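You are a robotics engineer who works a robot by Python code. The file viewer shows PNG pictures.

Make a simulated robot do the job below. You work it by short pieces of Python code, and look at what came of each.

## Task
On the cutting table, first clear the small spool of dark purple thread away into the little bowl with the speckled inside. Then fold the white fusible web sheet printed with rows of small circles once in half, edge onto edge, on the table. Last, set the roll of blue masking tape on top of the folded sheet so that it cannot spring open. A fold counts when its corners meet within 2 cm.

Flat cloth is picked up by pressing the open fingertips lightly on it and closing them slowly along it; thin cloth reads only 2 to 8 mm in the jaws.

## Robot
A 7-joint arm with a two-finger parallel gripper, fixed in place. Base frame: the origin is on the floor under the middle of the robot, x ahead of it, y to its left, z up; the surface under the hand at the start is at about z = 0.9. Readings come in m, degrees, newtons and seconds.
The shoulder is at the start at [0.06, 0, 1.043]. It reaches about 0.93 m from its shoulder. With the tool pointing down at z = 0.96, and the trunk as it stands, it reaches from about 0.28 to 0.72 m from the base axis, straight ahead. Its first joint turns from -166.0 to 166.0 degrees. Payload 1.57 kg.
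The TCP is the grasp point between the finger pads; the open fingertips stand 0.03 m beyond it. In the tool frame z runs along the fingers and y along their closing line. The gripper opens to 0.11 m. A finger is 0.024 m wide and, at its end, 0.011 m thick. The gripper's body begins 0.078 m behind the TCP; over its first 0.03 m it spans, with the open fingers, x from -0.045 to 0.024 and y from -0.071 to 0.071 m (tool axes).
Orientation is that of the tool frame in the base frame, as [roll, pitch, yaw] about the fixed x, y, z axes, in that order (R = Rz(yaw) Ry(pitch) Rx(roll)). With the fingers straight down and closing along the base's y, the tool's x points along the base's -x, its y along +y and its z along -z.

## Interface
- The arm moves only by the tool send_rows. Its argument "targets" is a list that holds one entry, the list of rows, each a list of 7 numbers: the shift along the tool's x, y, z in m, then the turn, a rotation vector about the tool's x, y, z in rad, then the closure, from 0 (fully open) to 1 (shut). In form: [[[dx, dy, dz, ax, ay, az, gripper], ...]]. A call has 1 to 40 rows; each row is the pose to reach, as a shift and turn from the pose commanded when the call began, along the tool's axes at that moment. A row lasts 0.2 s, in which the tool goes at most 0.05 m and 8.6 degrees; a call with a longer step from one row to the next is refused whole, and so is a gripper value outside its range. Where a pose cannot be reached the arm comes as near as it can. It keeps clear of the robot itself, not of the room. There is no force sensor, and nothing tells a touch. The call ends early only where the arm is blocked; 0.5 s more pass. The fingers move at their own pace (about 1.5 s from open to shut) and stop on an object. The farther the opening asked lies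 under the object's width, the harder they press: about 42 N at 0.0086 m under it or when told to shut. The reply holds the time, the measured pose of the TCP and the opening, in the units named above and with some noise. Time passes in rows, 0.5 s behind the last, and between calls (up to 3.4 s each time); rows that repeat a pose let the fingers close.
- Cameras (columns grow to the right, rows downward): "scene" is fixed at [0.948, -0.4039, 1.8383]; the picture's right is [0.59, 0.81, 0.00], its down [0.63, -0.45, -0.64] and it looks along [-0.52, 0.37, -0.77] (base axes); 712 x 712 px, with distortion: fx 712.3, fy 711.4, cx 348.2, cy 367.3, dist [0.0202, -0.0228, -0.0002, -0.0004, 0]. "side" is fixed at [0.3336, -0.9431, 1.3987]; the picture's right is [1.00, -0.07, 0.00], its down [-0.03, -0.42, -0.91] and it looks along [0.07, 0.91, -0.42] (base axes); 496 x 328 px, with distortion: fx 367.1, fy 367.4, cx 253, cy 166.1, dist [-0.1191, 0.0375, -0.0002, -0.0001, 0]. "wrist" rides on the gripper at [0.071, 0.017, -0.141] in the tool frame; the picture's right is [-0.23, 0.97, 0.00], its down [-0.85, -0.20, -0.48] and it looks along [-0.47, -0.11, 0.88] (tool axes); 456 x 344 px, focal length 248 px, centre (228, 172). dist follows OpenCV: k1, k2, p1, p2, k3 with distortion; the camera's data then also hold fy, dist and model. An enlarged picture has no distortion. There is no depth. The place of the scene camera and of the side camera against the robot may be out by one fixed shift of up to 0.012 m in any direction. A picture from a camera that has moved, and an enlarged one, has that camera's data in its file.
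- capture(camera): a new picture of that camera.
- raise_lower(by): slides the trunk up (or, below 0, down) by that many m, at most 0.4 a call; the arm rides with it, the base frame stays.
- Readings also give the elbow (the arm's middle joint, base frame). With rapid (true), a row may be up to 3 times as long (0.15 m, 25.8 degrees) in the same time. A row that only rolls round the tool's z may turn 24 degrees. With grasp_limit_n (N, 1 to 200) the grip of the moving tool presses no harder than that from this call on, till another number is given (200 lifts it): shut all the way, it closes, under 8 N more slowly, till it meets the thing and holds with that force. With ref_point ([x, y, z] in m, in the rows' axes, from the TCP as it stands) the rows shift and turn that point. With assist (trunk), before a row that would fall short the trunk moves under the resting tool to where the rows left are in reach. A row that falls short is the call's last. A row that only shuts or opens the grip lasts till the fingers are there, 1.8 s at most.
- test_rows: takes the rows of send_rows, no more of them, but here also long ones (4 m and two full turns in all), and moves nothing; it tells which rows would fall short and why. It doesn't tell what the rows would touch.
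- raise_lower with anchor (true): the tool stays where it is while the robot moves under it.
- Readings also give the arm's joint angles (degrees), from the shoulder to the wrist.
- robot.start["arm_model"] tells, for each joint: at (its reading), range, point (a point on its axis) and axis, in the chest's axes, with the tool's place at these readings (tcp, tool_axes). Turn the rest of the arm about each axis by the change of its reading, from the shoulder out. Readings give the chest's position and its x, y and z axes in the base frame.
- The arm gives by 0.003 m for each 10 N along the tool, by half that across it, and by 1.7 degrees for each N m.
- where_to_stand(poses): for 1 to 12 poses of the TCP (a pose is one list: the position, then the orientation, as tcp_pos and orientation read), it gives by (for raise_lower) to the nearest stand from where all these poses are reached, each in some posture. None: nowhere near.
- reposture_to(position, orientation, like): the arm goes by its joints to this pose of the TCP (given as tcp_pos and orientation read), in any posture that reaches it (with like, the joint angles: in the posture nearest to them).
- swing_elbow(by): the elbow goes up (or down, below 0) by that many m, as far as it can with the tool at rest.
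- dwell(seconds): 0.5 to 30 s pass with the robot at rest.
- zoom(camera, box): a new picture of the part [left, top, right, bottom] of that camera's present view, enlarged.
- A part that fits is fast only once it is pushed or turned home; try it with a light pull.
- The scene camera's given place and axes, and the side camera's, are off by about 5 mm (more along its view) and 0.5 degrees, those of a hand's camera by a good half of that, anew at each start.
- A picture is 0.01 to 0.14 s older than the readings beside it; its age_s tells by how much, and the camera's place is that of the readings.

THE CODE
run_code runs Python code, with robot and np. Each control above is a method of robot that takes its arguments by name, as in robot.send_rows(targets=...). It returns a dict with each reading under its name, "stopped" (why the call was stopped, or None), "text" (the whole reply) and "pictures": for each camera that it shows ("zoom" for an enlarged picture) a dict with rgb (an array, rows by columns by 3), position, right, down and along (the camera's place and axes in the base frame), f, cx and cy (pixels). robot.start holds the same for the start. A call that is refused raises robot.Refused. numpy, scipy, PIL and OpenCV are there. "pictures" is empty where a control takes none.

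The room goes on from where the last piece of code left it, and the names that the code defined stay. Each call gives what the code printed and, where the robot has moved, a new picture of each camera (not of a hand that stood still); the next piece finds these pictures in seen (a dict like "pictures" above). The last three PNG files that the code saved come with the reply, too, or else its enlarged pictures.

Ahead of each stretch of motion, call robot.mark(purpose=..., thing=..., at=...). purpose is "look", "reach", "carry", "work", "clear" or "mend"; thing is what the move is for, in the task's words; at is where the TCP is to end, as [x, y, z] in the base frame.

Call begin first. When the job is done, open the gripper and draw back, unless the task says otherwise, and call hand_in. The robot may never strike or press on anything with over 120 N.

Request:
begin()

```text
The code runs in /workdir/runs/start0.
clock: 0.0
tcp_pos: [0.3951, 0.2773, 1.2106]
orientation: [-179.9, 0.0, 180.0]
finger_gap: 0.11
joint angles: [-39.6, 6.9, 1.2, 71.3, -0.1, 100.7, 39.7]
elbow: [0.1211, 0.0515, 1.3482]
trunk travel left (down, up): [-0.45, 0.14]
chest position: [-0.0001, -0.0006, 1.0428]
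chest axes: [[1.0, 0.0, 0.0], [0.0, 1.0, -0.0001], [0.0, 0.0001, 1.0]]
at 0 s; pictures: scene, wrist, side
```

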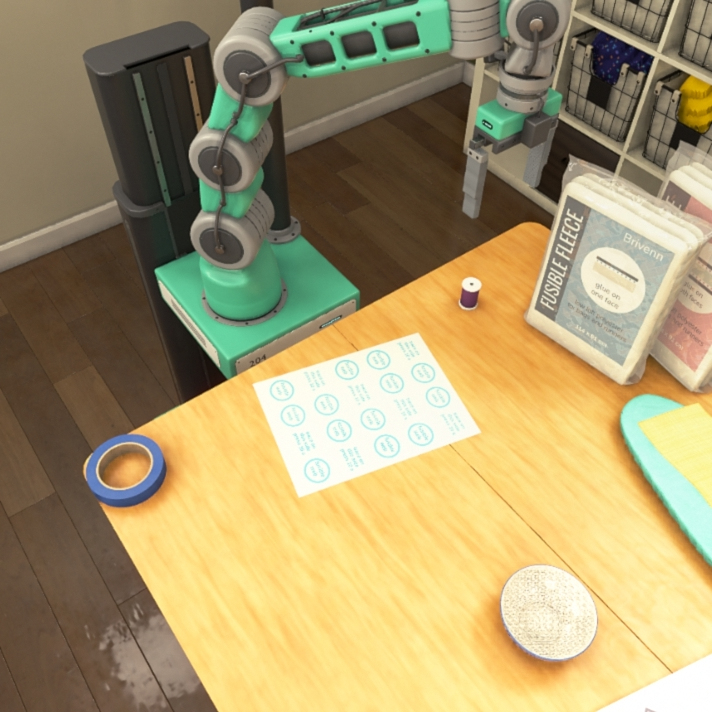

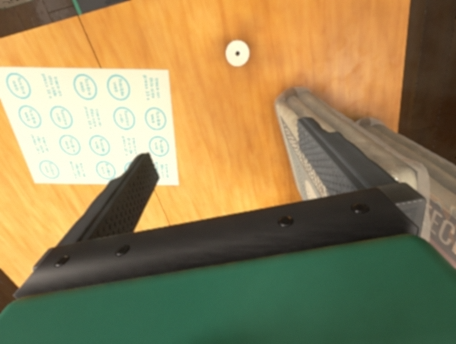

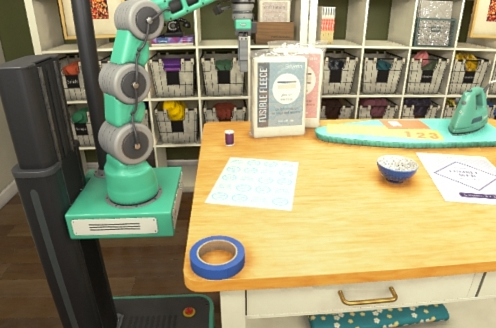

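```python
import json
s=robot.start
print(s.keys())
for k,v in s.items():
    if k!='pictures': print(k,v)
for c,p in s['pictures'].items():
    print(c,{k:v for k,v in p.items() if k!='rgb'})
z1=robot.zoom(camera='scene',box=[230,300,510,520])
z2=robot.zoom(camera='scene',box=[430,255,510,335])
z3=robot.zoom(camera='side',box=[180,110,320,300])
print({k:v for k,v in z1['pictures']['zoom'].items() if k!='rgb'}, z1['pictures']['zoom']['rgb'].shape)
```

```text
dict_keys(['stopped', 'text', 'clock', 'tcp_pos', 'orientation', 'finger_gap', 'joint angles', 'elbow', 'trunk travel left (down, up)', 'chest position', 'chest axes', 'pictures', 'arm_model'])
stopped None
text clock: 0.0
tcp_pos: [0.3951, 0.2773, 1.2106]
orientation: [-179.9, 0.0, 180.0]
finger_gap: 0.11
joint angles: [-39.6, 6.9, 1.2, 71.3, -0.1, 100.7, 39.7]
elbow: [0.1211, 0.0515, 1.3482]
trunk travel left (down, up): [-0.45, 0.14]
chest position: [-0.0001, -0.0006, 1.0428]
chest axes: [[1.0, 0.0, 0.0], [0.0, 1.0, -0.0001], [0.0, 0.0001, 1.0]]
clock 0.0
tcp_pos [0.3951, 0.2773, 1.2106]
orientation [-179.9, 0.0, 180.0]
finger_gap 0.11
joint angles [-39.6, 6.9, 1.2, 71.3, -0.1, 100.7, 39.7]
elbow [0.1211, 0.0515, 1.3482]
trunk travel left (down, up) [-0.45, 0.14]
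chest position [-0.0001, -0.0006, 1.0428]
chest axes [[1.0, 0.0, 0.0], [0.0, 1.0, -0.0001], [0.0, 0.0001, 1.0]]
arm_model {'at': [-39.6, 6.86, 1.2, 71.28, -0.1, 100.66, 39.7], 'range': [[-164.0, 164.0], [-84.0, 118.0], [-26.0, 95.0], [2.0, 147.0], [-84.0, 84.0], [-115.0, 115.0], [-172.0, 172.0]], 'point': [[0.06, -0.0001, -0.164], [0.06, -0.0001, 0.0001], [0.0744, 0.0118, 0.1554], [0.1196, 0.0491, 0.305], [0.3361, 0.2282, 0.3957], [0.3945, 0.2767, 0.41], [0.3946, 0.2767, 0.34]], 'axis': [[0.0, 0.0001, -1.0], [-0.6374, 0.7706, 0.0001], [-0.6374, 0.7706, 0.0001], [-0.6374, 0.7706, 0.0001], [0.1426, 0.118, -0.9827], [-0.6387, 0.7694, -0.0002], [0.0002, -0.0002, -1.0]], 'slides': [False, False, False, False, False, False, False], 'tcp': [0.3946, 0.2767, 0.167], 'tool_axes': [[-1.0, 0.0001, -0.0002], [0.0001, 1.0, -0.0002], [0.0002, -0.0002, -1.0]]}
scene {'position': array([ 0.948 , -0.4039,  1.8383]), 'right': array([0.5865, 0.81  , 0.    ]), 'down': array([ 0.6251, -0.4526, -0.6359]), 'along': array([-0.515 ,  0.3729, -0.7718]), 'f': 712.3, 'cx': 348.2, 'cy': 367.3, 'fy': 711.4, 'dist': array([ 0.0202, -0.0228, -0.0002, -0.0004,  0.    ]), 'model': 'radial', 'age_s': 0.136}
wrist {'position': array([0.3243, 0.2943, 1.3525]), 'right': array([ 0.2271,  0.9738, -0.0019]), 'down': array([ 0.8554, -0.1986,  0.4783]), 'along': array([ 0.4655, -0.1103, -0.8782]), 'f': 248.5, 'cx': 228.0, 'cy': 172.0, 'age_s': 0.127}
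side {'position': array([ 0.3336, -0.9431,  1.3987]), 'right': array([ 0.9974, -0.0722,  0.    ]), 'down': array([-0.0301, -0.4155, -0.9091]), 'along': array([ 0.0656,  0.9067, -0.4166]), 'f': 367.1, 'cx': 253.0, 'cy': 166.1, 'fy': 367.4, 'dist': array([-1.191e-01,  3.750e-02, -2.000e-04, -1.000e-04,  0.000e+00]), 'model': 'radial', 'age_s': 0.125}
{'position': array([ 0.948 , -0.4039,  1.8383]), 'right': array([0.5865, 0.81  , 0.    ]), 'down': array([ 0.6251, -0.4526, -0.6359]), 'along': array([-0.515 ,  0.3729, -0.7718]), 'f': 1813.0, 'cx': 300.4, 'cy': 247.1, 'age_s': 0.136} (712, 712, 3)
at 0 s; pictures: 002_zoom.png, 003_zoom.png, 004_zoom.png
```

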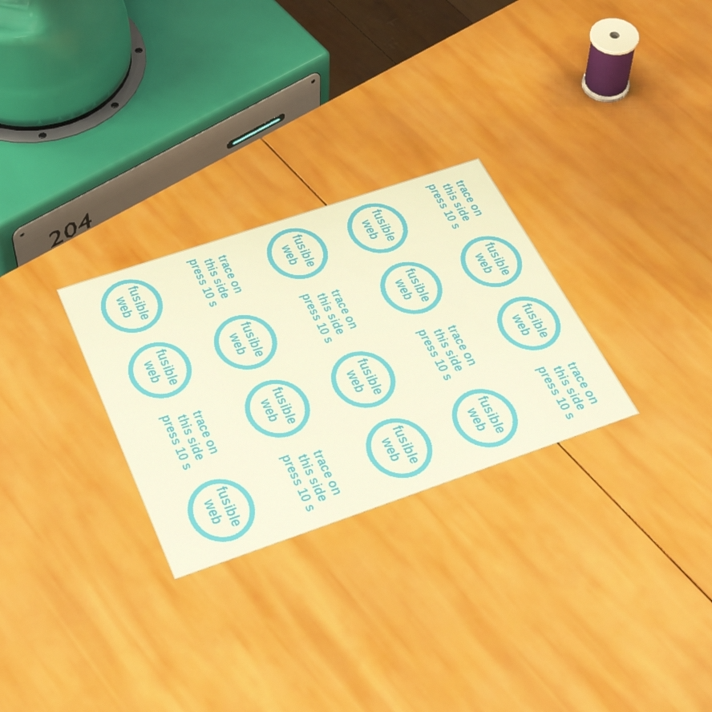

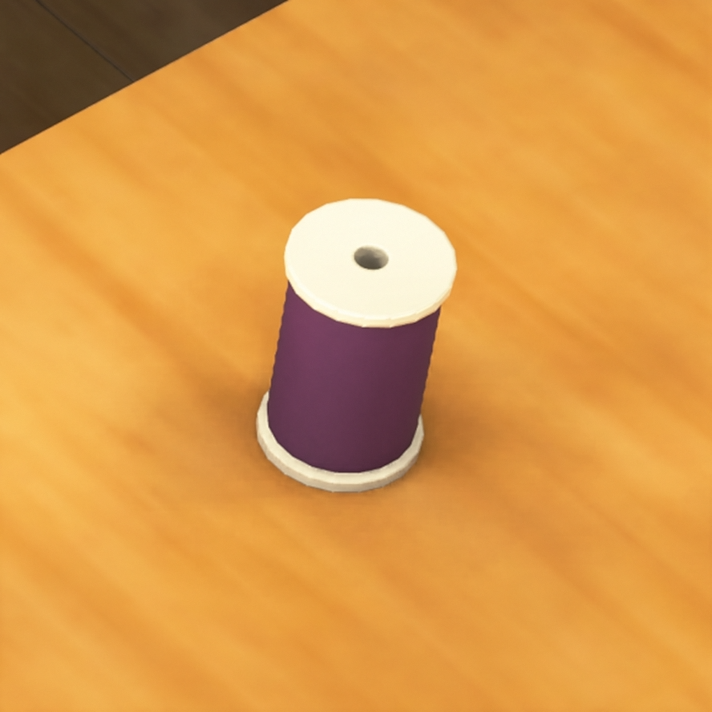

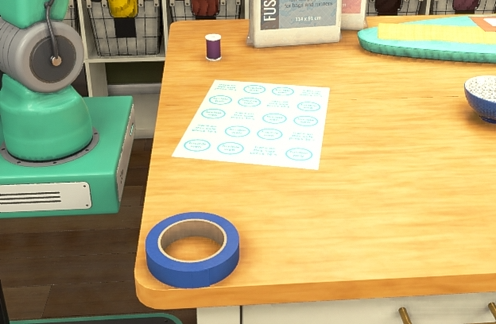

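```python
import cv2
from PIL import Image
from scipy.spatial.transform import Rotation as Rot
def ray(p,u,v):
    if 'dist' in p and p.get('dist') is not None:
        K=np.array([[p['f'],0,p['cx']],[0,p.get('fy',p['f']),p['cy']],[0,0,1]])
        x,y=cv2.undistortPoints(np.array([[[u,v]]],float),K,np.array(p['dist'],float))[0,0]
    else:
        x=(u-p['cx'])/p['f']; y=(v-p['cy'])/p.get('fy',p['f'])
    d=np.array(p['along'])+x*np.array(p['right'])+y*np.array(p['down'])
    return np.array(p['position']),d/np.linalg.norm(d)
def onz(p,u,v,z):
    o,d=ray(p,u,v); return o+d*(z-o[2])/d[2]
def tri(obs):
    A=np.zeros((3,3));b=np.zeros(3)
    rs=[ray(*o) for o in obs]
    for o,d in rs:
        M=np.eye(3)-np.outer(d,d);A+=M;b+=M@o
    X=np.linalg.solve(A,b)
    return X,[round(float(np.linalg.norm(np.cross(X-o,d))),4) for o,d in rs]
def proj(p,X):
    v=np.array(X)-p['position']
    x=v@p['right']/(v@p['along']);y=v@p['down']/(v@p['along'])
    if p.get('dist') is not None:
        k1,k2,p1,p2,k3=p['dist'];r=x*x+y*y;g=1+k1*r+k2*r*r+k3*r**3
        x,y=x*g+2*p1*x*y+p2*(r+2*x*x),y*g+p1*(r+2*y*y)+2*p2*x*y
    return np.array([p['cx']+p['f']*x,p['cy']+p.get('fy',p['f'])*y])
def Z(cam,box): return robot.zoom(camera=cam,box=box)['pictures']['zoom']
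np.set_printoptions(precision=4,suppress=True)
zs=z1['pictures']['zoom']; zsp=z2['pictures']['zoom']; zsd=z3['pictures']['zoom']
zb=Z('scene',[485,550,615,680]); zt=Z('scene',[65,410,185,530]); zw=Z('wrist',[0,20,270,224])
```

```text
at 0 s; pictures: 005_zoom.png, 006_zoom.png, 007_zoom.png
```

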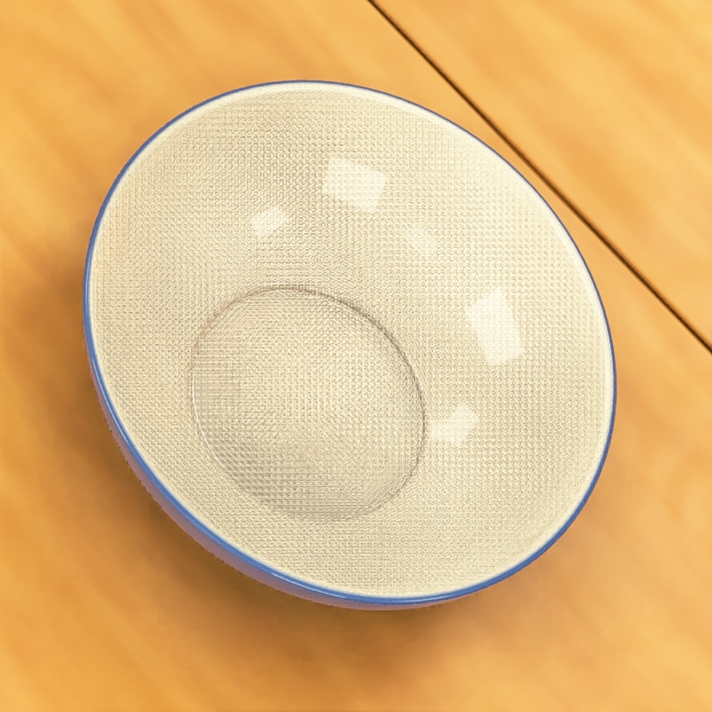

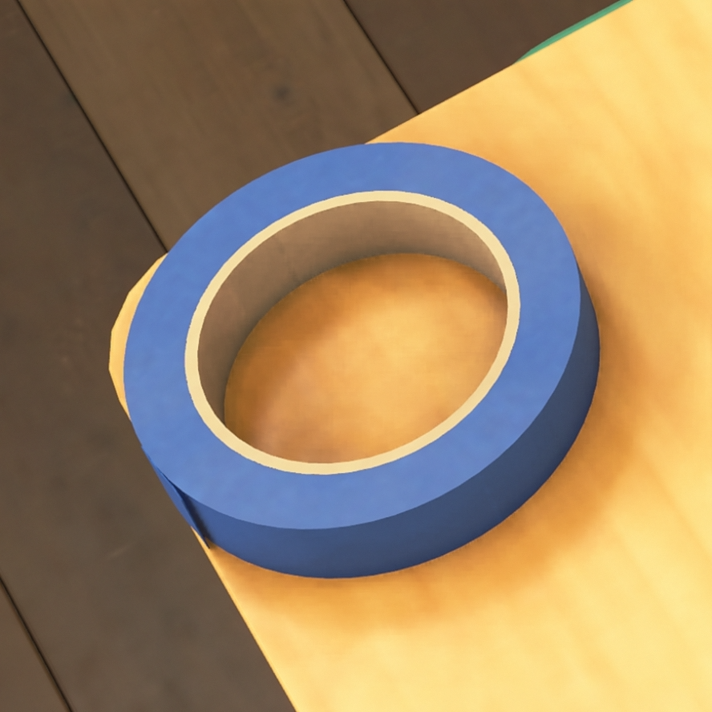

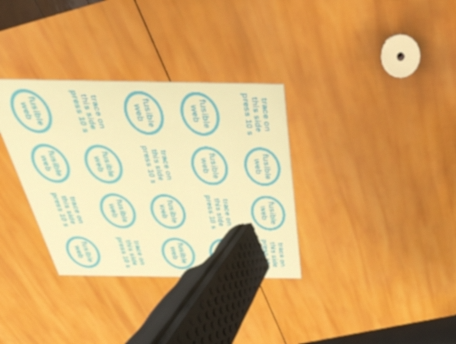

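```python
zb2=Z('side',[355,140,440,196]); zt2=Z('side',[175,228,260,284]); zs2=Z('side',[195,120,315,215])
```

```text
at 0 s; pictures: 008_zoom.png, 009_zoom.png, 010_zoom.png
```

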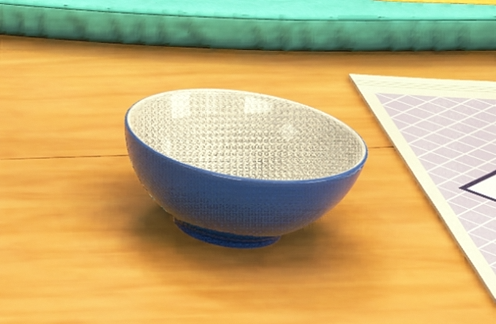

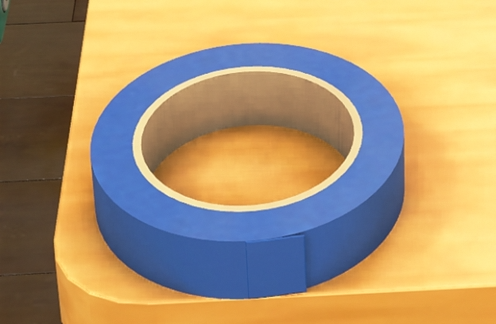

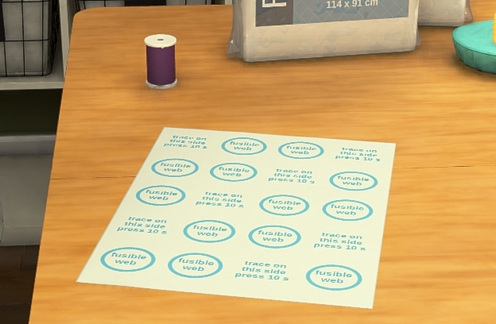

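```python
W0=s['pictures']['wrist']
# corners: A (near robot,-y), B(near,+y), C(far,+y), D(far,-y)
sc={'A':(57.5,290),'B':(478,158.5),'C':(639,412.5),'D':(175,578.5)}
sd={'A':(76.5,281.5),'B':(164,127),'C':(396,143),'D':(372.5,308.5)}
wr={'B':(283.5,84),'C':(301,278),'D':(58,274)}
for k in 'ABCD':
    print(k,'scene+side',tri([(zs,*sc[k]),(zs2,*sd[k])]), 'z=.9',onz(zs,*sc[k],.9),onz(zs2,*sd[k],.9))
    if k in wr: print('   wrist+scene',tri([(zs,*sc[k]),(zw,*wr[k])]),'wrist+side',tri([(zs2,*sd[k]),(zw,*wr[k])]),onz(zw,*wr[k],.9))
print('spool top',tri([(zsp,371,258),(zs2,160,40.5)]),tri([(zsp,371,258),(zw,400.5,56)]),tri([(zs2,160,40.5),(zw,400.5,56)]))
print('spool bottom',onz(zsp,340,432,.902))
def fitcirc(P):
    P=np.array(P)[:,:2];A=np.c_[2*P,np.ones(len(P))];x=np.linalg.lstsq(A,(P**2).sum(1),rcond=None)[0]
    r=np.sqrt(x[2]+x[0]**2+x[1]**2);return x[:2],r,np.std(np.linalg.norm(P-x[:2],axis=1))
bp=[(300,80),(85,290),(617,385),(390,604),(160,130),(520,173),(560,533),(170,500)]
bp2=[(125,120),(367,152),(200,89),(290,183),(200,172),(300,103)]
for z in (.93,.94,.95,.96):
    print('bowl',z,fitcirc([onz(zb,*q,z) for q in bp]),fitcirc([onz(zb2,*q,z) for q in bp2]))
tp=[(400,142),(124,385),(581,290),(305,529),(200,215),(530,190),(500,454),(170,477)]
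tp2=[(90,150),(404,135),(255,43),(247,241),(150,68),(350,64),(140,218),(350,211)]
for z in (.915,.92,.925,.93):
    print('tape',z,fitcirc([onz(zt,*q,z) for q in tp]),fitcirc([onz(zt2,*q,z) for q in tp2]))
print('tape inner',fitcirc([onz(zt,*q,.924) for q in [(385,201),(197,360),(507,300),(320,463)]]))
print('tape bottom',fitcirc([onz(zt,*q,.9) for q in [(599,350),(335,578),(500,517),(230,553),(570,445)]]))
```

```text
A scene+side (array([ 0.2675, -0.1056,  0.9132]), [0.0, 0.0]) z=.9 [ 0.2578 -0.1014  0.9   ] [ 0.2657 -0.0829  0.9   ]
B scene+side (array([0.3393, 0.1877, 0.9145]), [0.0, 0.0]) z=.9 [0.3297 0.197  0.9   ] [0.3395 0.2215 0.9   ]
   wrist+scene (array([0.3455, 0.1861, 0.9198]), [0.0033, 0.0033]) wrist+side (array([0.3438, 0.187 , 0.915 ]), [0.0045, 0.0045]) [0.3491 0.1834 0.9   ]
C scene+side (array([0.5601, 0.1338, 0.9141]), [0.0001, 0.0001]) z=.9 [0.554  0.1421 0.9   ] [0.5667 0.165  0.9   ]
   wrist+scene (array([0.5613, 0.133 , 0.9164]), [0.0006, 0.0006]) wrist+side (array([0.5611, 0.1331, 0.915 ]), [0.0013, 0.0013]) [0.5707 0.1274 0.9   ]
D scene+side (array([ 0.4878, -0.1597,  0.9124]), [0.0, 0.0]) z=.9 [ 0.4817 -0.1565  0.9   ] [ 0.4917 -0.1398  0.9   ]
   wrist+scene (array([ 0.4897, -0.1587,  0.9121]), [0.0022, 0.0022]) wrist+side (array([ 0.4898, -0.1572,  0.9114]), [0.0016, 0.0016]) [ 0.4958 -0.1693  0.9   ]
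spool top (array([0.338 , 0.3062, 0.9633]), [0.0004, 0.0004]) (array([0.3453, 0.3005, 0.9725]), [0.0019, 0.0019]) (array([0.3427, 0.3019, 0.9648]), [0.0045, 0.0045])
spool bottom [0.3295 0.3162 0.902 ]
bowl 0.93 (array([0.8217, 0.0059]), np.float64(0.06173809321199291), np.float64(0.00031279897933429555)) (array([0.8678, 0.0676]), np.float64(0.06519993459393812), np.float64(0.0007443528525932455))
bowl 0.94 (array([0.8231, 0.0014]), np.float64(0.061058382838639326), np.float64(0.0003093551944687675)) (array([0.8564, 0.046 ]), np.float64(0.06380885427402859), np.float64(0.0007284716310743306))
bowl 0.95 (array([ 0.8245, -0.0031]), np.float64(0.06037867246528402), np.float64(0.00030591140960323866)) (array([0.845 , 0.0244]), np.float64(0.06241777395413173), np.float64(0.0007125904095553658))
bowl 0.96 (array([ 0.8259, -0.0076]), np.float64(0.059698962091931304), np.float64(0.0003024676247377329)) (array([0.8336, 0.0029]), np.float64(0.06102669363422688), np.float64(0.0006967091880364272))
tape 0.915 (array([ 0.2895, -0.3427]), np.float64(0.05699762572798166), np.float64(0.0003996194536083896)) (array([ 0.303 , -0.3165]), np.float64(0.058213443590696745), np.float64(0.0005904181539095008))
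tape 0.92 (array([ 0.2931, -0.343 ]), np.float64(0.05668896318206972), np.float64(0.00039745537122123236)) (array([ 0.3033, -0.3229]), np.float64(0.057611692054718736), np.float64(0.0005843150098748823))
tape 0.925 (array([ 0.2967, -0.3433]), np.float64(0.05638030063616006), np.float64(0.00039529128883409405)) (array([ 0.3036, -0.3294]), np.float64(0.05700994051873835), np.float64(0.0005782118658402544))
tape 0.93 (array([ 0.3002, -0.3437]), np.float64(0.05607163809024739), np.float64(0.0003931272064469913)) (array([ 0.3039, -0.3359]), np.float64(0.05640818898275799), np.float64(0.0005721087218056074))
tape inner (array([ 0.2962, -0.3434]), np.float64(0.03831396051082467), np.float64(3.543203839385381e-05))
tape bottom (array([ 0.2956, -0.3435]), np.float64(0.05688597920476265), np.float64(0.00032725933766512426))
at 0 s; pictures: none, as the robot has not moved
```

```python
S0=s['pictures']['scene']; D0=s['pictures']['side']
print('pack bottom L',onz(S0,526,318,.913),onz(D0,252,137,.913),'bottom R',onz(S0,628,385,.913),onz(D0,305,135,.913))
print('pack top L',tri([(S0,570,157),(D0,256,52)]))
print('wrist pack corner',onz(W0,277,100,.905))
print('spool dia',np.linalg.norm(onz(zsp,285,256,.9633)-onz(zsp,457,266,.9633)),np.linalg.norm(onz(zsp,272,360,.94)-onz(zsp,432,368,.94)))
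print('spool bottom z', [ (z,onz(zsp,340,430,z)) for z in (.91,.915,.92)])
for z in (.915,.92,.925): print('bowl floor',z,fitcirc([onz(zb,*q,z) for q in [(285,287),(193,385),(426,420),(335,520),(380,325),(235,475)]]))
print('table near edge',onz(S0,150,420,.913),onz(S0,500,234,.913),'right edge',onz(S0,100,502,.913),onz(S0,217,711,.913))

def Rtool(yaw=0,pitch=0,lean=0):
    # yaw: heading of the hand (0 = base x); pitch: fingers point outward along heading; lean: fingers point to the hand's left (+y)
    R0=Rot.from_matrix(np.diag([-1.,1.,-1.]))
    return Rot.from_euler('z',yaw,degrees=True)*Rot.from_euler('x',lean,degrees=True)*Rot.from_euler('y',-pitch,degrees=True)*R0
def eul(R): return list(R.as_euler('xyz',degrees=True))
print(Rtool(0,30).as_matrix(),Rtool(0,0,30).as_matrix())
cmdP=np.array(s['tcp_pos']);cmdR=Rtool(0,0);cmdG=0.0
def rows_of(poses):
    out=[]
    for P,R,g in poses:
        out.append([*map(float,cmdR.inv().apply(np.array(P)-cmdP)),*map(float,(cmdR.inv()*R).as_rotvec()),float(np.clip(g,0,1))])
    return out
def test(poses):
    r=robot.test_rows(targets=[rows_of(poses)]);print(r['text']);return r
for pit in (25,30,35):
    print(pit)
    test([([.325,.285,1.03],Rtool(40,pit),.4),([.336,.296,.951],Rtool(40,pit),.4),([.336,.296,1.05],Rtool(40,pit),.4),([.82,-.012,1.04],Rtool(0,pit),.4),([.82,-.012,.96],Rtool(0,pit),.4)])
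```

```text
pack bottom L [0.4242 0.3668 0.913 ] [0.4256 0.3818 0.913 ] bottom R [0.6313 0.394  0.913 ] [0.634  0.3902 0.913 ]
pack top L (array([0.4321, 0.3597, 1.2413]), [0.0095, 0.0095])
wrist pack corner [0.4398 0.3556 0.905 ]
spool dia 0.03387341692669479 0.03189417007035355
spool bottom z [(0.91, array([0.3344, 0.3104, 0.91  ])), (0.915, array([0.3377, 0.3066, 0.915 ])), (0.92, array([0.341 , 0.3027, 0.92  ]))]
bowl floor 0.915 (array([ 0.8261, -0.007 ]), np.float64(0.02717249153497082), np.float64(0.00029660790155720194))
bowl floor 0.92 (array([ 0.8268, -0.0092]), np.float64(0.027025342766777347), np.float64(0.00029500166359796193))
bowl floor 0.925 (array([ 0.8275, -0.0113]), np.float64(0.02687819399857779), np.float64(0.00029339542563868126))
table near edge [ 0.2342 -0.2746  0.913 ] [0.2292 0.489  0.913 ] right edge [ 0.3248 -0.3977  0.913 ] [ 0.6719 -0.3984  0.913 ]
[[-0.866  0.     0.5  ]
 [ 0.     1.     0.   ]
 [-0.5    0.    -0.866]] [[-1.     0.     0.   ]
 [ 0.     0.866  0.5  ]
 [ 0.     0.5   -0.866]]
25
would fall short: row 1, 2, 3, 4 (row 1: joint 3, 5 at its end (1 is at the shoulder); short by 0.077 m and 19.0 degrees; another posture of the arm reaches the last pose; with assist the robot looks for a place from which the rows are in reach)
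30
would fall short: row 1, 2, 3, 4, 5 (row 1: joint 3, 5 at its end (1 is at the shoulder); short by 0.087 m and 23.0 degrees; another posture of the arm reaches the last pose; with assist the robot looks for a place from which the rows are in reach)
35
would fall short: row 1, 2, 3, 4, 5 (row 1: joint 3, 5 at its end (1 is at the shoulder); short by 0.095 m and 26.0 degrees; another posture of the arm reaches the last pose; with assist the robot looks for a place from which the rows are in reach)
at 0 s; pictures: scene, wrist, side
```

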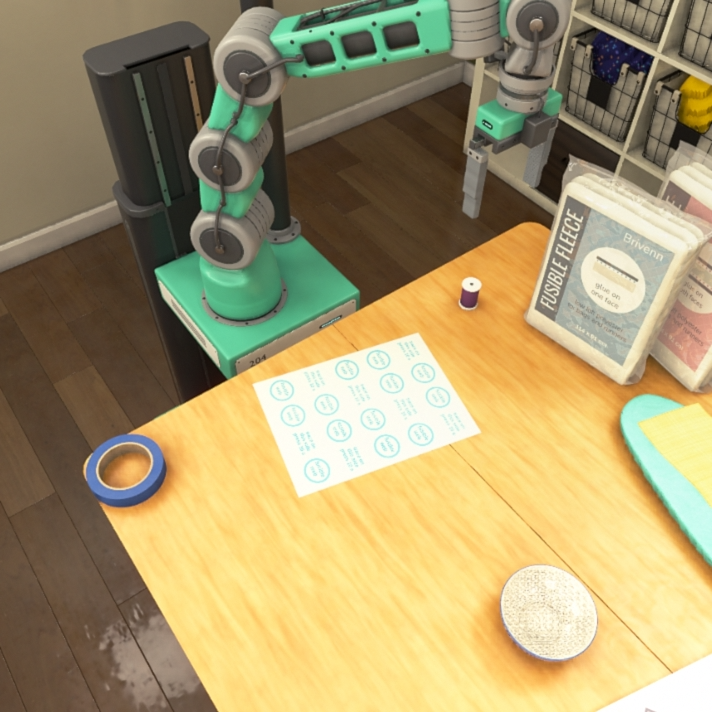

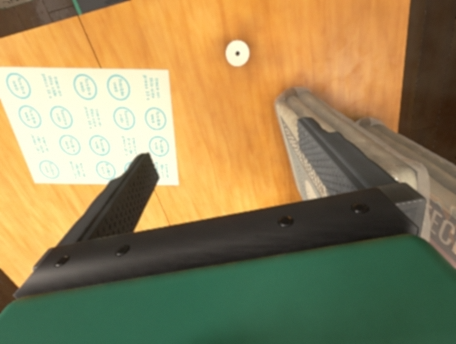

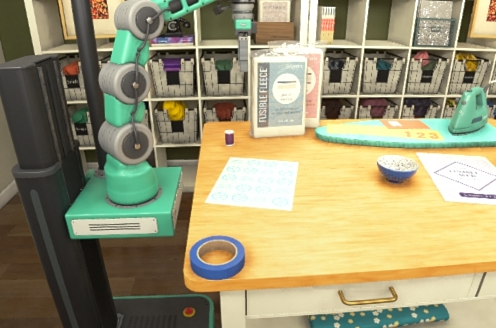

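```python
from scipy.optimize import least_squares
am=s['arm_model'];AT=np.array(am['at']);RG=np.array(am['range']);PT=np.array(am['point']);AX=np.array(am['axis']);AX/=np.linalg.norm(AX,axis=1)[:,None]
CH=np.array(s['chest position'])
def fk(q,ch=None,pts=False):
    ch=CH if ch is None else ch
    R=np.eye(3);t=np.zeros(3);J=[]
    for i in range(7):
        J.append(R@PT[i]+t+ch)
        Ri=Rot.from_rotvec(AX[i]*np.radians(q[i]-AT[i])).as_matrix()
        t=R@(PT[i]-Ri@PT[i])+t;R=R@Ri
    P=R@np.array(am['tcp'])+t+ch
    Rt=Rot.from_matrix(R@np.array(am['tool_axes']).T)
    return (P,Rt,np.array(J)) if pts else (P,Rt)
def ik(P,R,q0,ch=None,w=1e-4):
    q0=np.clip(q0,RG[:,0]+.01,RG[:,1]-.01)
    def f(q):
        p,r=fk(q,ch);return np.r_[p-P,.3*(r*R.inv()).as_rotvec(),w*np.radians(q-q0)]
    r=least_squares(f,q0,bounds=(RG[:,0],RG[:,1]));e=f(r.x)
    return r.x,np.linalg.norm(e[:3]),np.degrees(np.linalg.norm(e[3:6])/.3)
np.set_printoptions(precision=3,suppress=True,linewidth=160)
for pit in (0,15,20,25,30):
    print(pit,ik(np.array([.336,.296,.951]),Rtool(47,pit),AT))
    print('   ',ik(np.array([.82,-.012,.96]),Rtool(0,pit),AT))
for yaw in (47,):
  for pit in (20,25,30):
    print(yaw,pit)
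    test([([.325,.285,1.03],Rtool(yaw,pit),.4),([.336,.296,.951],Rtool(yaw,pit),.4),([.336,.296,1.05],Rtool(yaw,pit),.4)])
print(robot.where_to_stand(poses=[[.336,.296,.951]+eul(Rtool(47,25)),[.82,-.012,.96]+eul(Rtool(0,25))])['text'])
```

```text
0 (array([-47.069,  -6.23 ,  22.464, 102.298,   0.007,  61.47 ,   0.057]), np.float64(4.78997223102098e-08), np.float64(1.2327212623815165e-05))
    (array([  0.848,  77.741, -13.336,  19.069,  -0.018,  88.309,  -0.834]), np.float64(0.05323132963468906), np.float64(8.214405383869517))
15 (array([-47.087, -21.12 ,  29.471, 111.568,   0.035,  45.083,   0.051]), np.float64(5.2275625151020694e-08), np.float64(1.500327653613674e-05))
    (array([  1.002,  77.758, -13.334,  19.086,  -0.973,  79.204,  -0.009]), np.float64(0.01482069089813244), np.float64(2.286176857343146))
20 (array([-47.094, -25.639,  31.315, 114.934,   0.044,  39.391,   0.052]), np.float64(6.411358247641701e-08), np.float64(1.7856681916643883e-05))
    (array([  1.118,  77.868, -13.332,  19.104,  -1.522,  76.039,   0.421]), np.float64(0.002066687817352158), np.float64(0.3169923270159649))
25 (array([-47.102, -25.781,  26.457, 121.978,   0.053,  32.348,   0.055]), np.float64(5.5951798239298394e-08), np.float64(1.7041971337738556e-05))
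    (array([ 1.083, 60.06 , -4.494, 39.946, -0.896, 59.486, -0.218]), np.float64(1.1365428584448896e-07), np.float64(1.1579338775424477e-05))
30 (array([-47.111, -29.349,  27.599, 125.583,   0.063,  26.169,   0.059]), np.float64(6.046091909961086e-08), np.float64(1.84272692181528e-05))
    (array([ 1.107, 52.591, -1.978, 50.99 , -0.83 , 48.397, -0.347]), np.float64(6.464155637126385e-08), np.float64(4.544223017971274e-06))
47 20
would fall short: row 1, 2, 3 (row 1: joint 3, 5 at its end (1 is at the shoulder); short by 0.065 m and 16.0 degrees; another posture of the arm reaches the last pose; with assist the robot looks for a place from which the rows are in reach)
47 25
would fall short: row 1, 2, 3 (row 1: joint 3, 5 at its end (1 is at the shoulder); short by 0.077 m and 20.0 degrees; another posture of the arm reaches the last pose; with assist the robot looks for a place from which the rows are in reach)
47 30
would fall short: row 1, 2, 3 (row 1: joint 3, 5 at its end (1 is at the shoulder); short by 0.087 m and 25.0 degrees; another posture of the arm reaches the last pose; with assist the robot looks for a place from which the rows are in reach)
by: None
at 0 s; pictures: scene, wrist, side
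```

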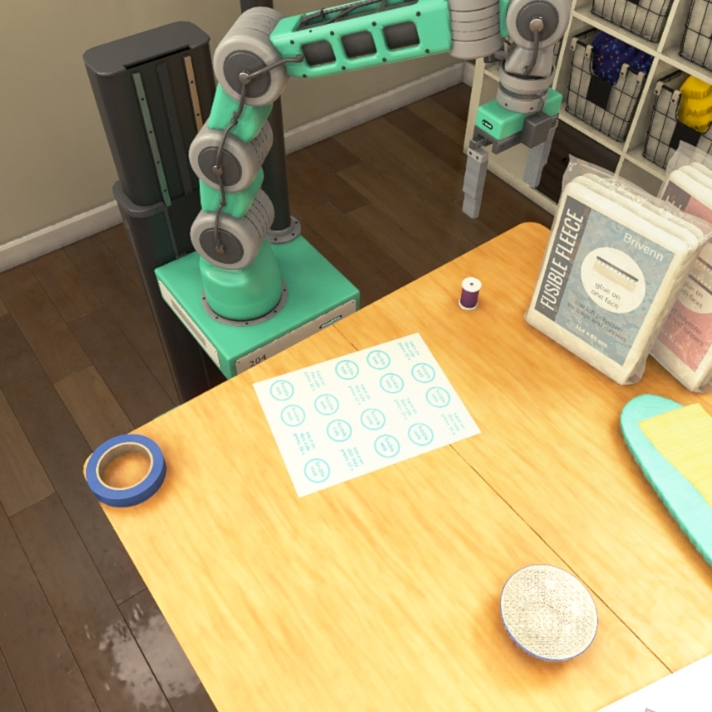

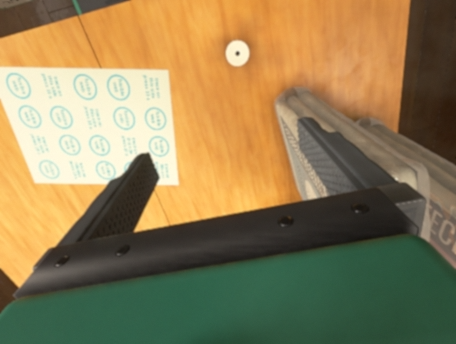

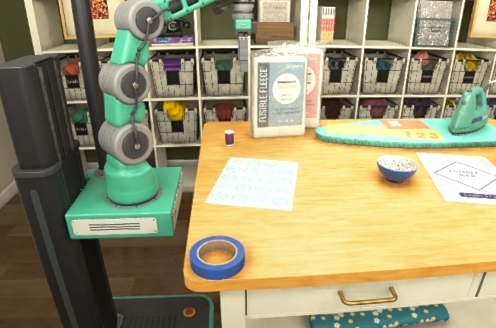

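```python
from scipy.interpolate import PchipInterpolator
def az_of(P): return np.degrees(np.arctan2(P[1]+.0007,P[0]-.06))
def Rarm(P,pitch,roll):
    # tilt in the arm's plane; roll = joint-7-like turn (heading = az - roll)
    return Rtool(az_of(P),pitch)*Rot.from_euler('z',roll,degrees=True)
def spline(keys,times,ease=True):
    keys=np.array(keys,float);times=np.array(times,float)
    n=int(round(times[-1]/.2))
    if ease:
        tt=np.r_[-1,times,times[-1]+1];kk=np.vstack([keys[0],keys,keys[-1]])
    else: tt,kk=times,keys
    f=PchipInterpolator(tt,kk,axis=0)
    return f(np.arange(1,n+1)*.2)
def armposes(K): return [(k[:3],Rarm(k[:3],k[3],k[4]),k[5]) for k in K]
def steps(poses):
    P,R=cmdP,cmdR;m=[0,0]
    for p,r,g in poses:
        m=[max(m[0],np.linalg.norm(p-P)),max(m[1],np.degrees((R.inv()*r).magnitude()))];P,R=p,r
    return m
last=s
def go(poses,**kw):
    global cmdP,cmdR,cmdG,last
    r=robot.send_rows(targets=[rows_of(poses)],**kw)
    cmdP,cmdR,cmdG=np.array(poses[-1][0],float),poses[-1][1],poses[-1][2]
    last=r
    Rm=Rot.from_euler('xyz',r['orientation'],degrees=True)
    print('stopped',r['stopped'],'t',r['clock'],'tcp',r['tcp_pos'],'err mm',(np.array(r['tcp_pos'])-cmdP)*1000,'rot err',np.degrees((Rm*cmdR.inv()).as_rotvec()),'gap',r['finger_gap'],'q',r['joint angles'])
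    return r
def G(gap): return 1-gap/.11
print(az_of(cmdP),np.degrees((Rarm(cmdP,0,az_of(cmdP)).inv()*cmdR).magnitude()))
for pit in (28,30,33):
    K=spline([[*cmdP,0,az_of(cmdP),0],[.305,.265,1.03,pit,0,.35],[.336,.296,.951,pit,0,.35],[.336,.28,1.03,pit,0,.35],[.6,.1,1.06,pit,0,.35],[.815,-.012,1.02,pit,0,.35],[.82,-.012,.955,pit,0,.35]],[0,2,2.8,3.6,5.2,7,8])
    ps=armposes(K);print(steps(ps));test(ps)
```

```text
39.67920584801276 0.0
[np.float64(0.05222878686148275), np.float64(8.124662579541447)]
every row is in reach
[np.float64(0.05222878686148275), np.float64(8.274735729021094)]
every row is in reach
[np.float64(0.05222878686148275), np.float64(8.513605396339306)]
every row is in reach
at 0 s; pictures: scene, wrist, side
```

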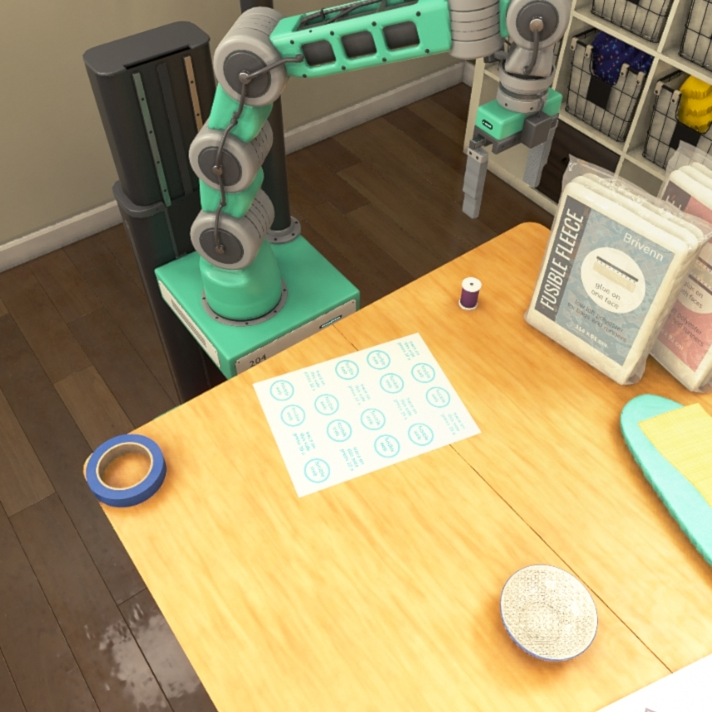

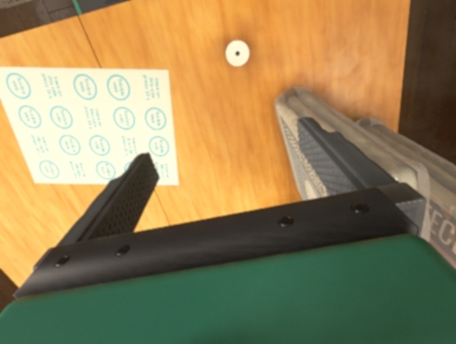

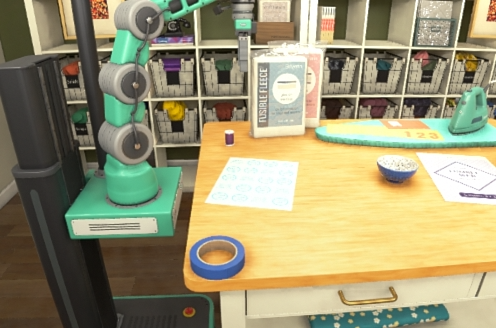

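```python
print(onz(zw,400.5,56,.957))
PIT=28
sp=np.array([.344,.298]);a=np.radians(az_of(sp));rad=np.array([np.cos(a),np.sin(a),0])
gp=np.r_[sp,.951]-.009*rad
tz=Rarm(gp,PIT,0).apply([0,0,1])
pre=gp-.07*tz
K=spline([[*cmdP,0,az_of(cmdP),0],[*pre,PIT,0,G(.065)]],[0,2.2])
ps=armposes(K);print(steps(ps),pre)
robot.mark(purpose='reach',thing='small spool of dark purple thread',at=list(map(float,gp)))
r=go(ps)
```

```text
[0.348 0.302 0.957]
[np.float64(0.029041171529643278), np.float64(7.350215047794218)] [0.315 0.268 1.013]
stopped None t 3.0 tcp [0.3138, 0.2665, 1.0115] err mm [-1.354 -1.161 -1.306] rot err [0.    0.    0.055] gap 0.0695 q [-46.1, -36.0, 18.7, 129.2, -0.3, 40.1, -0.2]
at 3 s; pictures: scene, wrist, side
```

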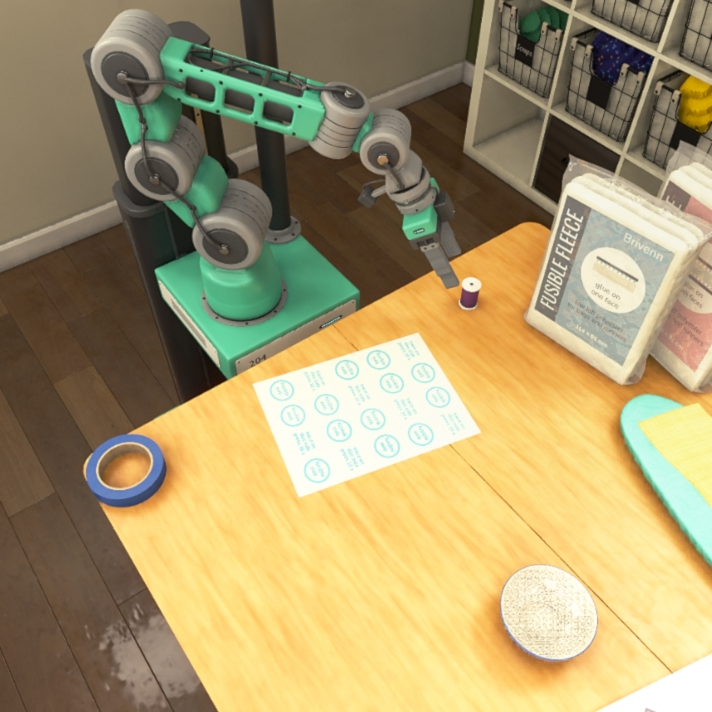

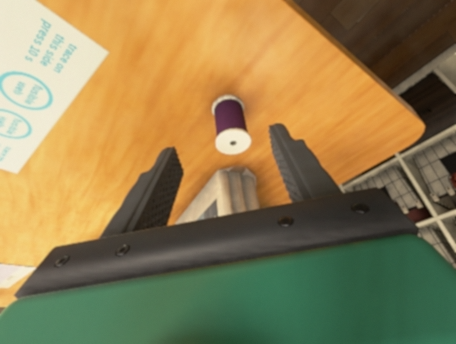

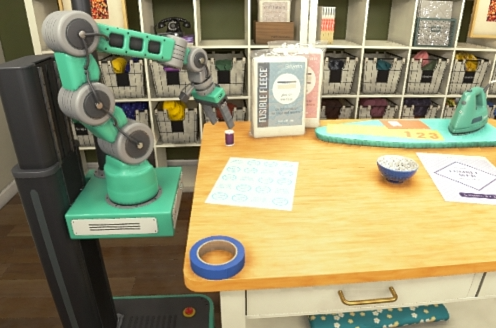

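```python
W1=seen['wrist'];print({k:v for k,v in W1.items() if k!='rgb'})
zw1=Z('wrist',[150,80,310,200]);zw1b=Z('wrist',[0,20,200,180]);zsc1=Z('scene',[390,200,510,320])
print(last['text'])
```

```text
{'position': array([0.213, 0.185, 1.103]), 'right': array([-0.57 ,  0.815,  0.106]), 'down': array([0.508, 0.249, 0.824]), 'along': array([ 0.645,  0.524, -0.556]), 'f': 248.5, 'cx': 228.0, 'cy': 172.0, 'age_s': 0.115}
clock: 3.0
tcp_pos: [0.3138, 0.2665, 1.0115]
orientation: [180.0, 28.0, -133.5]
finger_gap: 0.0695
joint angles: [-46.1, -36.0, 18.7, 129.2, -0.3, 40.1, -0.2]
elbow: [-0.0121, -0.075, 1.3324]
joints allow a turn about the tool's z of: [170.0, -170.0]
trunk travel left (down, up): [-0.45, 0.14]
chest position: [-0.0002, -0.0007, 1.0428]
chest axes: [[1.0, 0.0, 0.0001], [0.0, 1.0, 0.0], [-0.0001, 0.0, 1.0]]
at 3 s; pictures: 026_zoom.png, 027_zoom.png, 028_zoom.png
```

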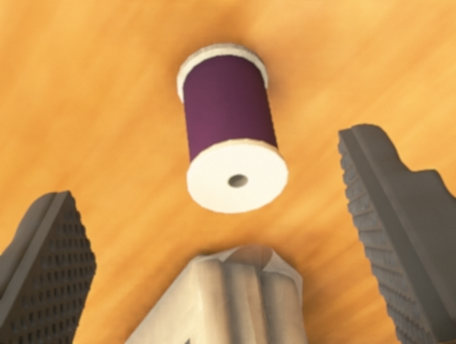

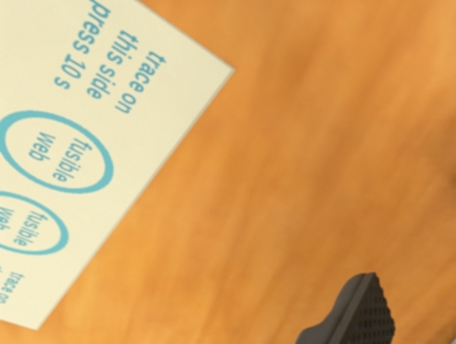

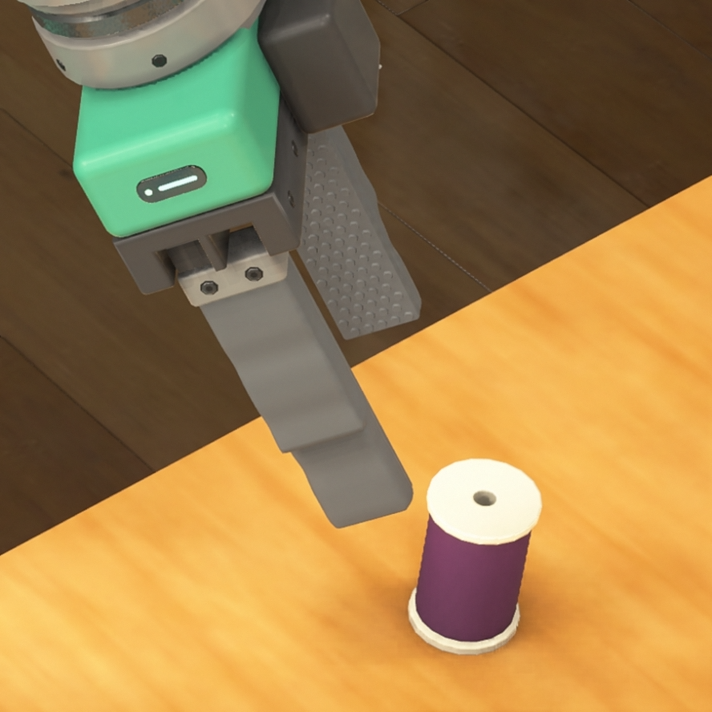

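```python
np.set_printoptions(precision=4,suppress=True,linewidth=160)
print('spool',tri([(zw,400.5,56),(zw1,237.5,180.5)]))
print('B',tri([(zw,283.5,84),(zw1b,235,69.5)]));print('C',tri([(zw,301,278),(zw1b,38,329)]))
# fingertips as the scene camera's check
Pm=np.array(last['tcp_pos']);Rm=Rot.from_euler('xyz',last['orientation'],degrees=True);gap=last['finger_gap']
for sy in (-1,1):
    for sx in (-1,1):
        X=Pm+Rm.apply([sx*.012,sy*gap/2,.03]);print(sx,sy,X,proj(zsc1,X),proj(zw1,X))
# bundle fit
obs=[('scene',zs,k,sc[k]) for k in 'ABCD']+[('side',zs2,k,sd[k]) for k in 'ABCD']+[('wrist',zw,k,wr[k]) for k in 'BCD']
obs+=[('wrist',zw1b,'B',(235,69.5)),('wrist',zw1b,'C',(38,329)),('wrist',zw,'S',(400.5,56)),('wrist',zw1,'S',(237.5,180.5)),('scene',zsp,'S',(371,258)),('side',zs2,'S',(160,40.5))]
def corr(p,cam,x):
    i={'scene':0,'side':6,'wrist':12}[cam];dt=x[i:i+3];dr=x[i+3:i+6]
    M=np.c_[p['right'],p['down'],p['along']]
    q=dict(p);q['position']=p['position']+M@dt+(x[18:21] if cam!='wrist' else 0)
    M2=M@Rot.from_rotvec(dr).as_matrix();q['right'],q['down'],q['along']=M2.T
    return q
def pts_of(x):
    d={k:np.r_[x[22+2*i:24+2*i],x[21]] for i,k in enumerate('ABCD')};d['S']=x[30:33];return d
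sig=np.r_[[.004,.004,.006],[.006]*3,[.004,.004,.006],[.006]*3,[.002,.002,.003],[.004]*3,[.006]*3]
def res(x):
    d=pts_of(x);r=[]
    for cam,p,k,uv in obs:
        sg=1.0 if cam!='wrist' else max(1.0,p['f']*.0007/np.linalg.norm(d[k]-p['position']))
        r+=list((proj(corr(p,cam,x),d[k])-uv)/sg)
    return np.r_[r,x[:21]/sig]
x0=np.r_[np.zeros(21),.91,.267,-.105,.34,.187,.56,.133,.488,-.159,.34,.3,.96]
f=least_squares(res,x0,x_scale=.01);XC=f.x;print(pts_of(XC));print(XC[:21]);print(np.round(f.fun,1));print('sd z',np.sqrt(np.linalg.inv(f.jac.T@f.jac)[21,21]))
```

```text
spool (array([0.3473, 0.3029, 0.9518]), [0.001, 0.001])
B (array([0.3483, 0.1859, 0.9031]), [0.0018, 0.0018])
C (array([0.5691, 0.1306, 0.9017]), [0.0024, 0.0024])
-1 -1 [0.356  0.2605 0.9906] [420.9094 531.3551] [107.7836 259.1837]
1 -1 [0.3414 0.2451 0.9794] [342.2086 552.7023] [ 79.9142 179.4577]
-1 1 [0.3056 0.3083 0.9906] [428.5256 367.8111] [360.0842 207.0088]
1 1 [0.291  0.293  0.9794] [352.495  389.7755] [347.1199 120.5729]
{'A': array([ 0.2727, -0.1087,  0.9002]), 'B': array([0.3456, 0.1867, 0.9002]), 'C': array([0.5674, 0.1324, 0.9002]), 'D': array([ 0.494 , -0.1642,  0.9002]), 'S': array([0.3446, 0.3059, 0.9496])}
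[ 0.0004  0.0002 -0.002  -0.0051  0.0023  0.003   0.0008  0.0031 -0.001  -0.0032  0.0017  0.0001  0.0013 -0.0006 -0.0043  0.0043  0.0047 -0.0015  0.0033
 -0.0042 -0.0048]
[ 0.  -0.1  0.1 -0.   0.6 -0.3 -0.5  0.   0.1  0.2  0.2  0.3 -0.2 -0.   0.   0.1  0.  -0.3  0.5 -0.8  1.1 -0.1 -0.1  0.  -0.8  0.4 -0.1  0.1  0.4  0.  -0.1
  0.1  0.  -0.5  0.1  0.1 -0.3 -0.8  0.4  0.5  0.2  0.8 -0.2 -0.5  0.3  0.   0.6 -0.3 -1.4  1.1  1.2 -0.4  0.6 -0.7 -0.8]
sd z 0.0022541154358761426
at 3 s; pictures: none, as the robot has not moved
```

```python
for sy in (-1,1):
    for sx in (-1,1):
        X=Pm+Rm.apply([sx*.011,sy*gap/2,.03]);print(sx,sy,proj(corr(zsc1,'scene',XC),X),proj(corr(zw1,'wrist',XC),X))
c=corr(zb,'scene',XC);c2=corr(zb2,'side',XC)
for z in (.945,.95,.955): print('bowl',z,fitcirc([onz(c,*q,z) for q in bp]),fitcirc([onz(c2,*q,z) for q in bp2]))
for z in (.905,.91): print('floor',z,fitcirc([onz(c,*q,z) for q in [(285,287),(193,385),(426,420),(335,520),(380,325),(235,475)]]))
c=corr(zt,'scene',XC);c2=corr(zt2,'side',XC)
for z in (.922,.924,.926): print('tape',z,fitcirc([onz(c,*q,z) for q in tp]),fitcirc([onz(c2,*q,z) for q in tp2]))
print(fk(np.array(last['joint angles']))[0])
```

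```text
-1 -1 [409.5186 483.77  ] [101.2826 261.3245]
1 -1 [337.4988 503.7195] [ 76.3394 189.9759]
-1 1 [416.7852 321.143 ] [348.44   210.6089]
1 1 [347.1961 341.639 ] [336.4852 133.5995]
bowl 0.945 (array([ 0.8344, -0.0102]), np.float64(0.06031446827179145), np.float64(0.00026531583576228215)) (array([0.8449, 0.0046]), np.float64(0.06147483355774828), np.float64(0.0006274672371740875))
bowl 0.95 (array([ 0.835 , -0.0125]), np.float64(0.05997558529757471), np.float64(0.00026382513175539607)) (array([ 0.8392, -0.0061]), np.float64(0.060786320953949834), np.float64(0.0006204396605827962))
bowl 0.955 (array([ 0.8357, -0.0147]), np.float64(0.05963670232337517), np.float64(0.00026233442774844596)) (array([ 0.8335, -0.0168]), np.float64(0.06009780835015098), np.float64(0.0006134120839914793))
floor 0.905 (array([ 0.8355, -0.0121]), np.float64(0.02728794900425626), np.float64(0.0002932402006399081))
floor 0.91 (array([ 0.8361, -0.0142]), np.float64(0.02714122400223505), np.float64(0.00029166347279491645))
tape 0.922 (array([ 0.3076, -0.3487]), np.float64(0.05610183596927462), np.float64(0.0003738871730648214)) (array([ 0.3092, -0.3454]), np.float64(0.05613310929910466), np.float64(0.0005486789148626842))
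tape 0.924 (array([ 0.309 , -0.3489]), np.float64(0.05597892707107129), np.float64(0.0003730680544085557)) (array([ 0.3093, -0.348 ]), np.float64(0.0558939560655803), np.float64(0.0005463412867089365))
tape 0.926 (array([ 0.3105, -0.349 ]), np.float64(0.05585601817286672), np.float64(0.00037224893575228554)) (array([ 0.3094, -0.3506]), np.float64(0.05565480283205633), np.float64(0.0005440036585551551))
[0.3144 0.2657 1.0116]
at 3 s; pictures: none, as the robot has not moved
```

```python
cmdP=cmdP+np.array([-.001,-.0014,-.001])
sp=np.array([.3448,.3055]);a=np.radians(az_of(sp));rad=np.array([np.cos(a),np.sin(a),0])
gp=np.r_[sp,.946]-.009*rad
K=spline([[*cmdP,PIT,0,cmdG],[*gp,PIT,0,cmdG]],[0,1.0])
ps=armposes(K)
ps+=[(ps[-1][0],ps[-1][1],1.0)]
print(steps(ps))
bowl=np.array([.8355,-.014]);bpz=np.r_[bowl-[.009,0],.956]
test(armposes(spline([[*cmdP,PIT,0,1],[*gp,PIT,0,1],[.6,.12,1.05,PIT,0,1],[*(bpz+[-.004,0,.07]),PIT,0,1],[*bpz,PIT,0,1]],[0,1,3,5,6])))
robot.mark(purpose='reach',thing='small spool of dark purple thread',at=list(map(float,gp)))
r=go(ps,grasp_limit_n=15)
```

```text
[np.float64(0.022923189222785436), np.float64(0.19663245671096588)]
every row is in reach
stopped None t 7.4 tcp [0.3395, 0.3004, 0.946] err mm [0.8295 1.4901 0.    ] rot err [-0.0732  0.0682 -0.0738] gap 0.0326 q [-47.1, -25.3, 24.7, 124.7, 0.0, 27.8, 0.0]
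at 7 s; pictures: scene, wrist, side
```

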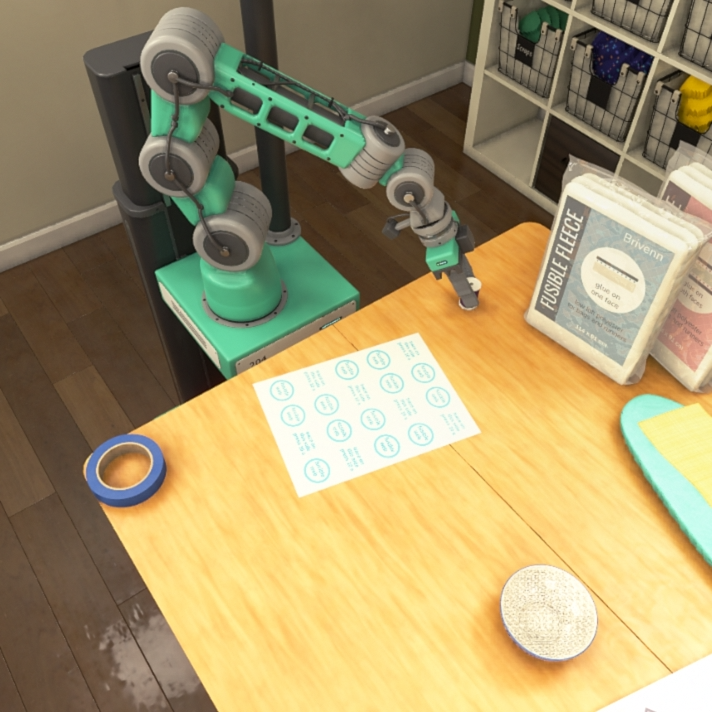

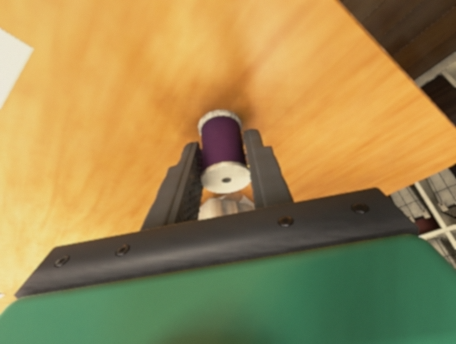

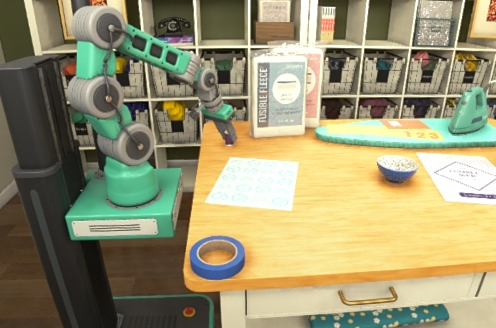

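```python
ab=bpz+[-.006,0,.062]
K=spline([[*cmdP,PIT,0,1],[.352,.285,1.0,PIT,0,1],[.58,.125,1.045,PIT,0,1],[*ab,PIT,0,1]],[0,.8,2.2,4.0])
ps=armposes(K);print(steps(ps));test(ps)
robot.mark(purpose='carry',thing='small spool of dark purple thread',at=list(map(float,bpz)))
r=go(ps)
```

```text
[np.float64(0.05076180718474215), np.float64(5.7077997585065585)]
every row is in reach
Traceback (most recent call last):
  File "code13", line 6, in <module>
    r=go(ps)
  File "code7", line 24, in go
    r=robot.send_rows(targets=[rows_of(poses)],**kw)
Refused: row 9 steps farther than a row can; nothing moved
at 7 s; pictures: scene, wrist, side
```

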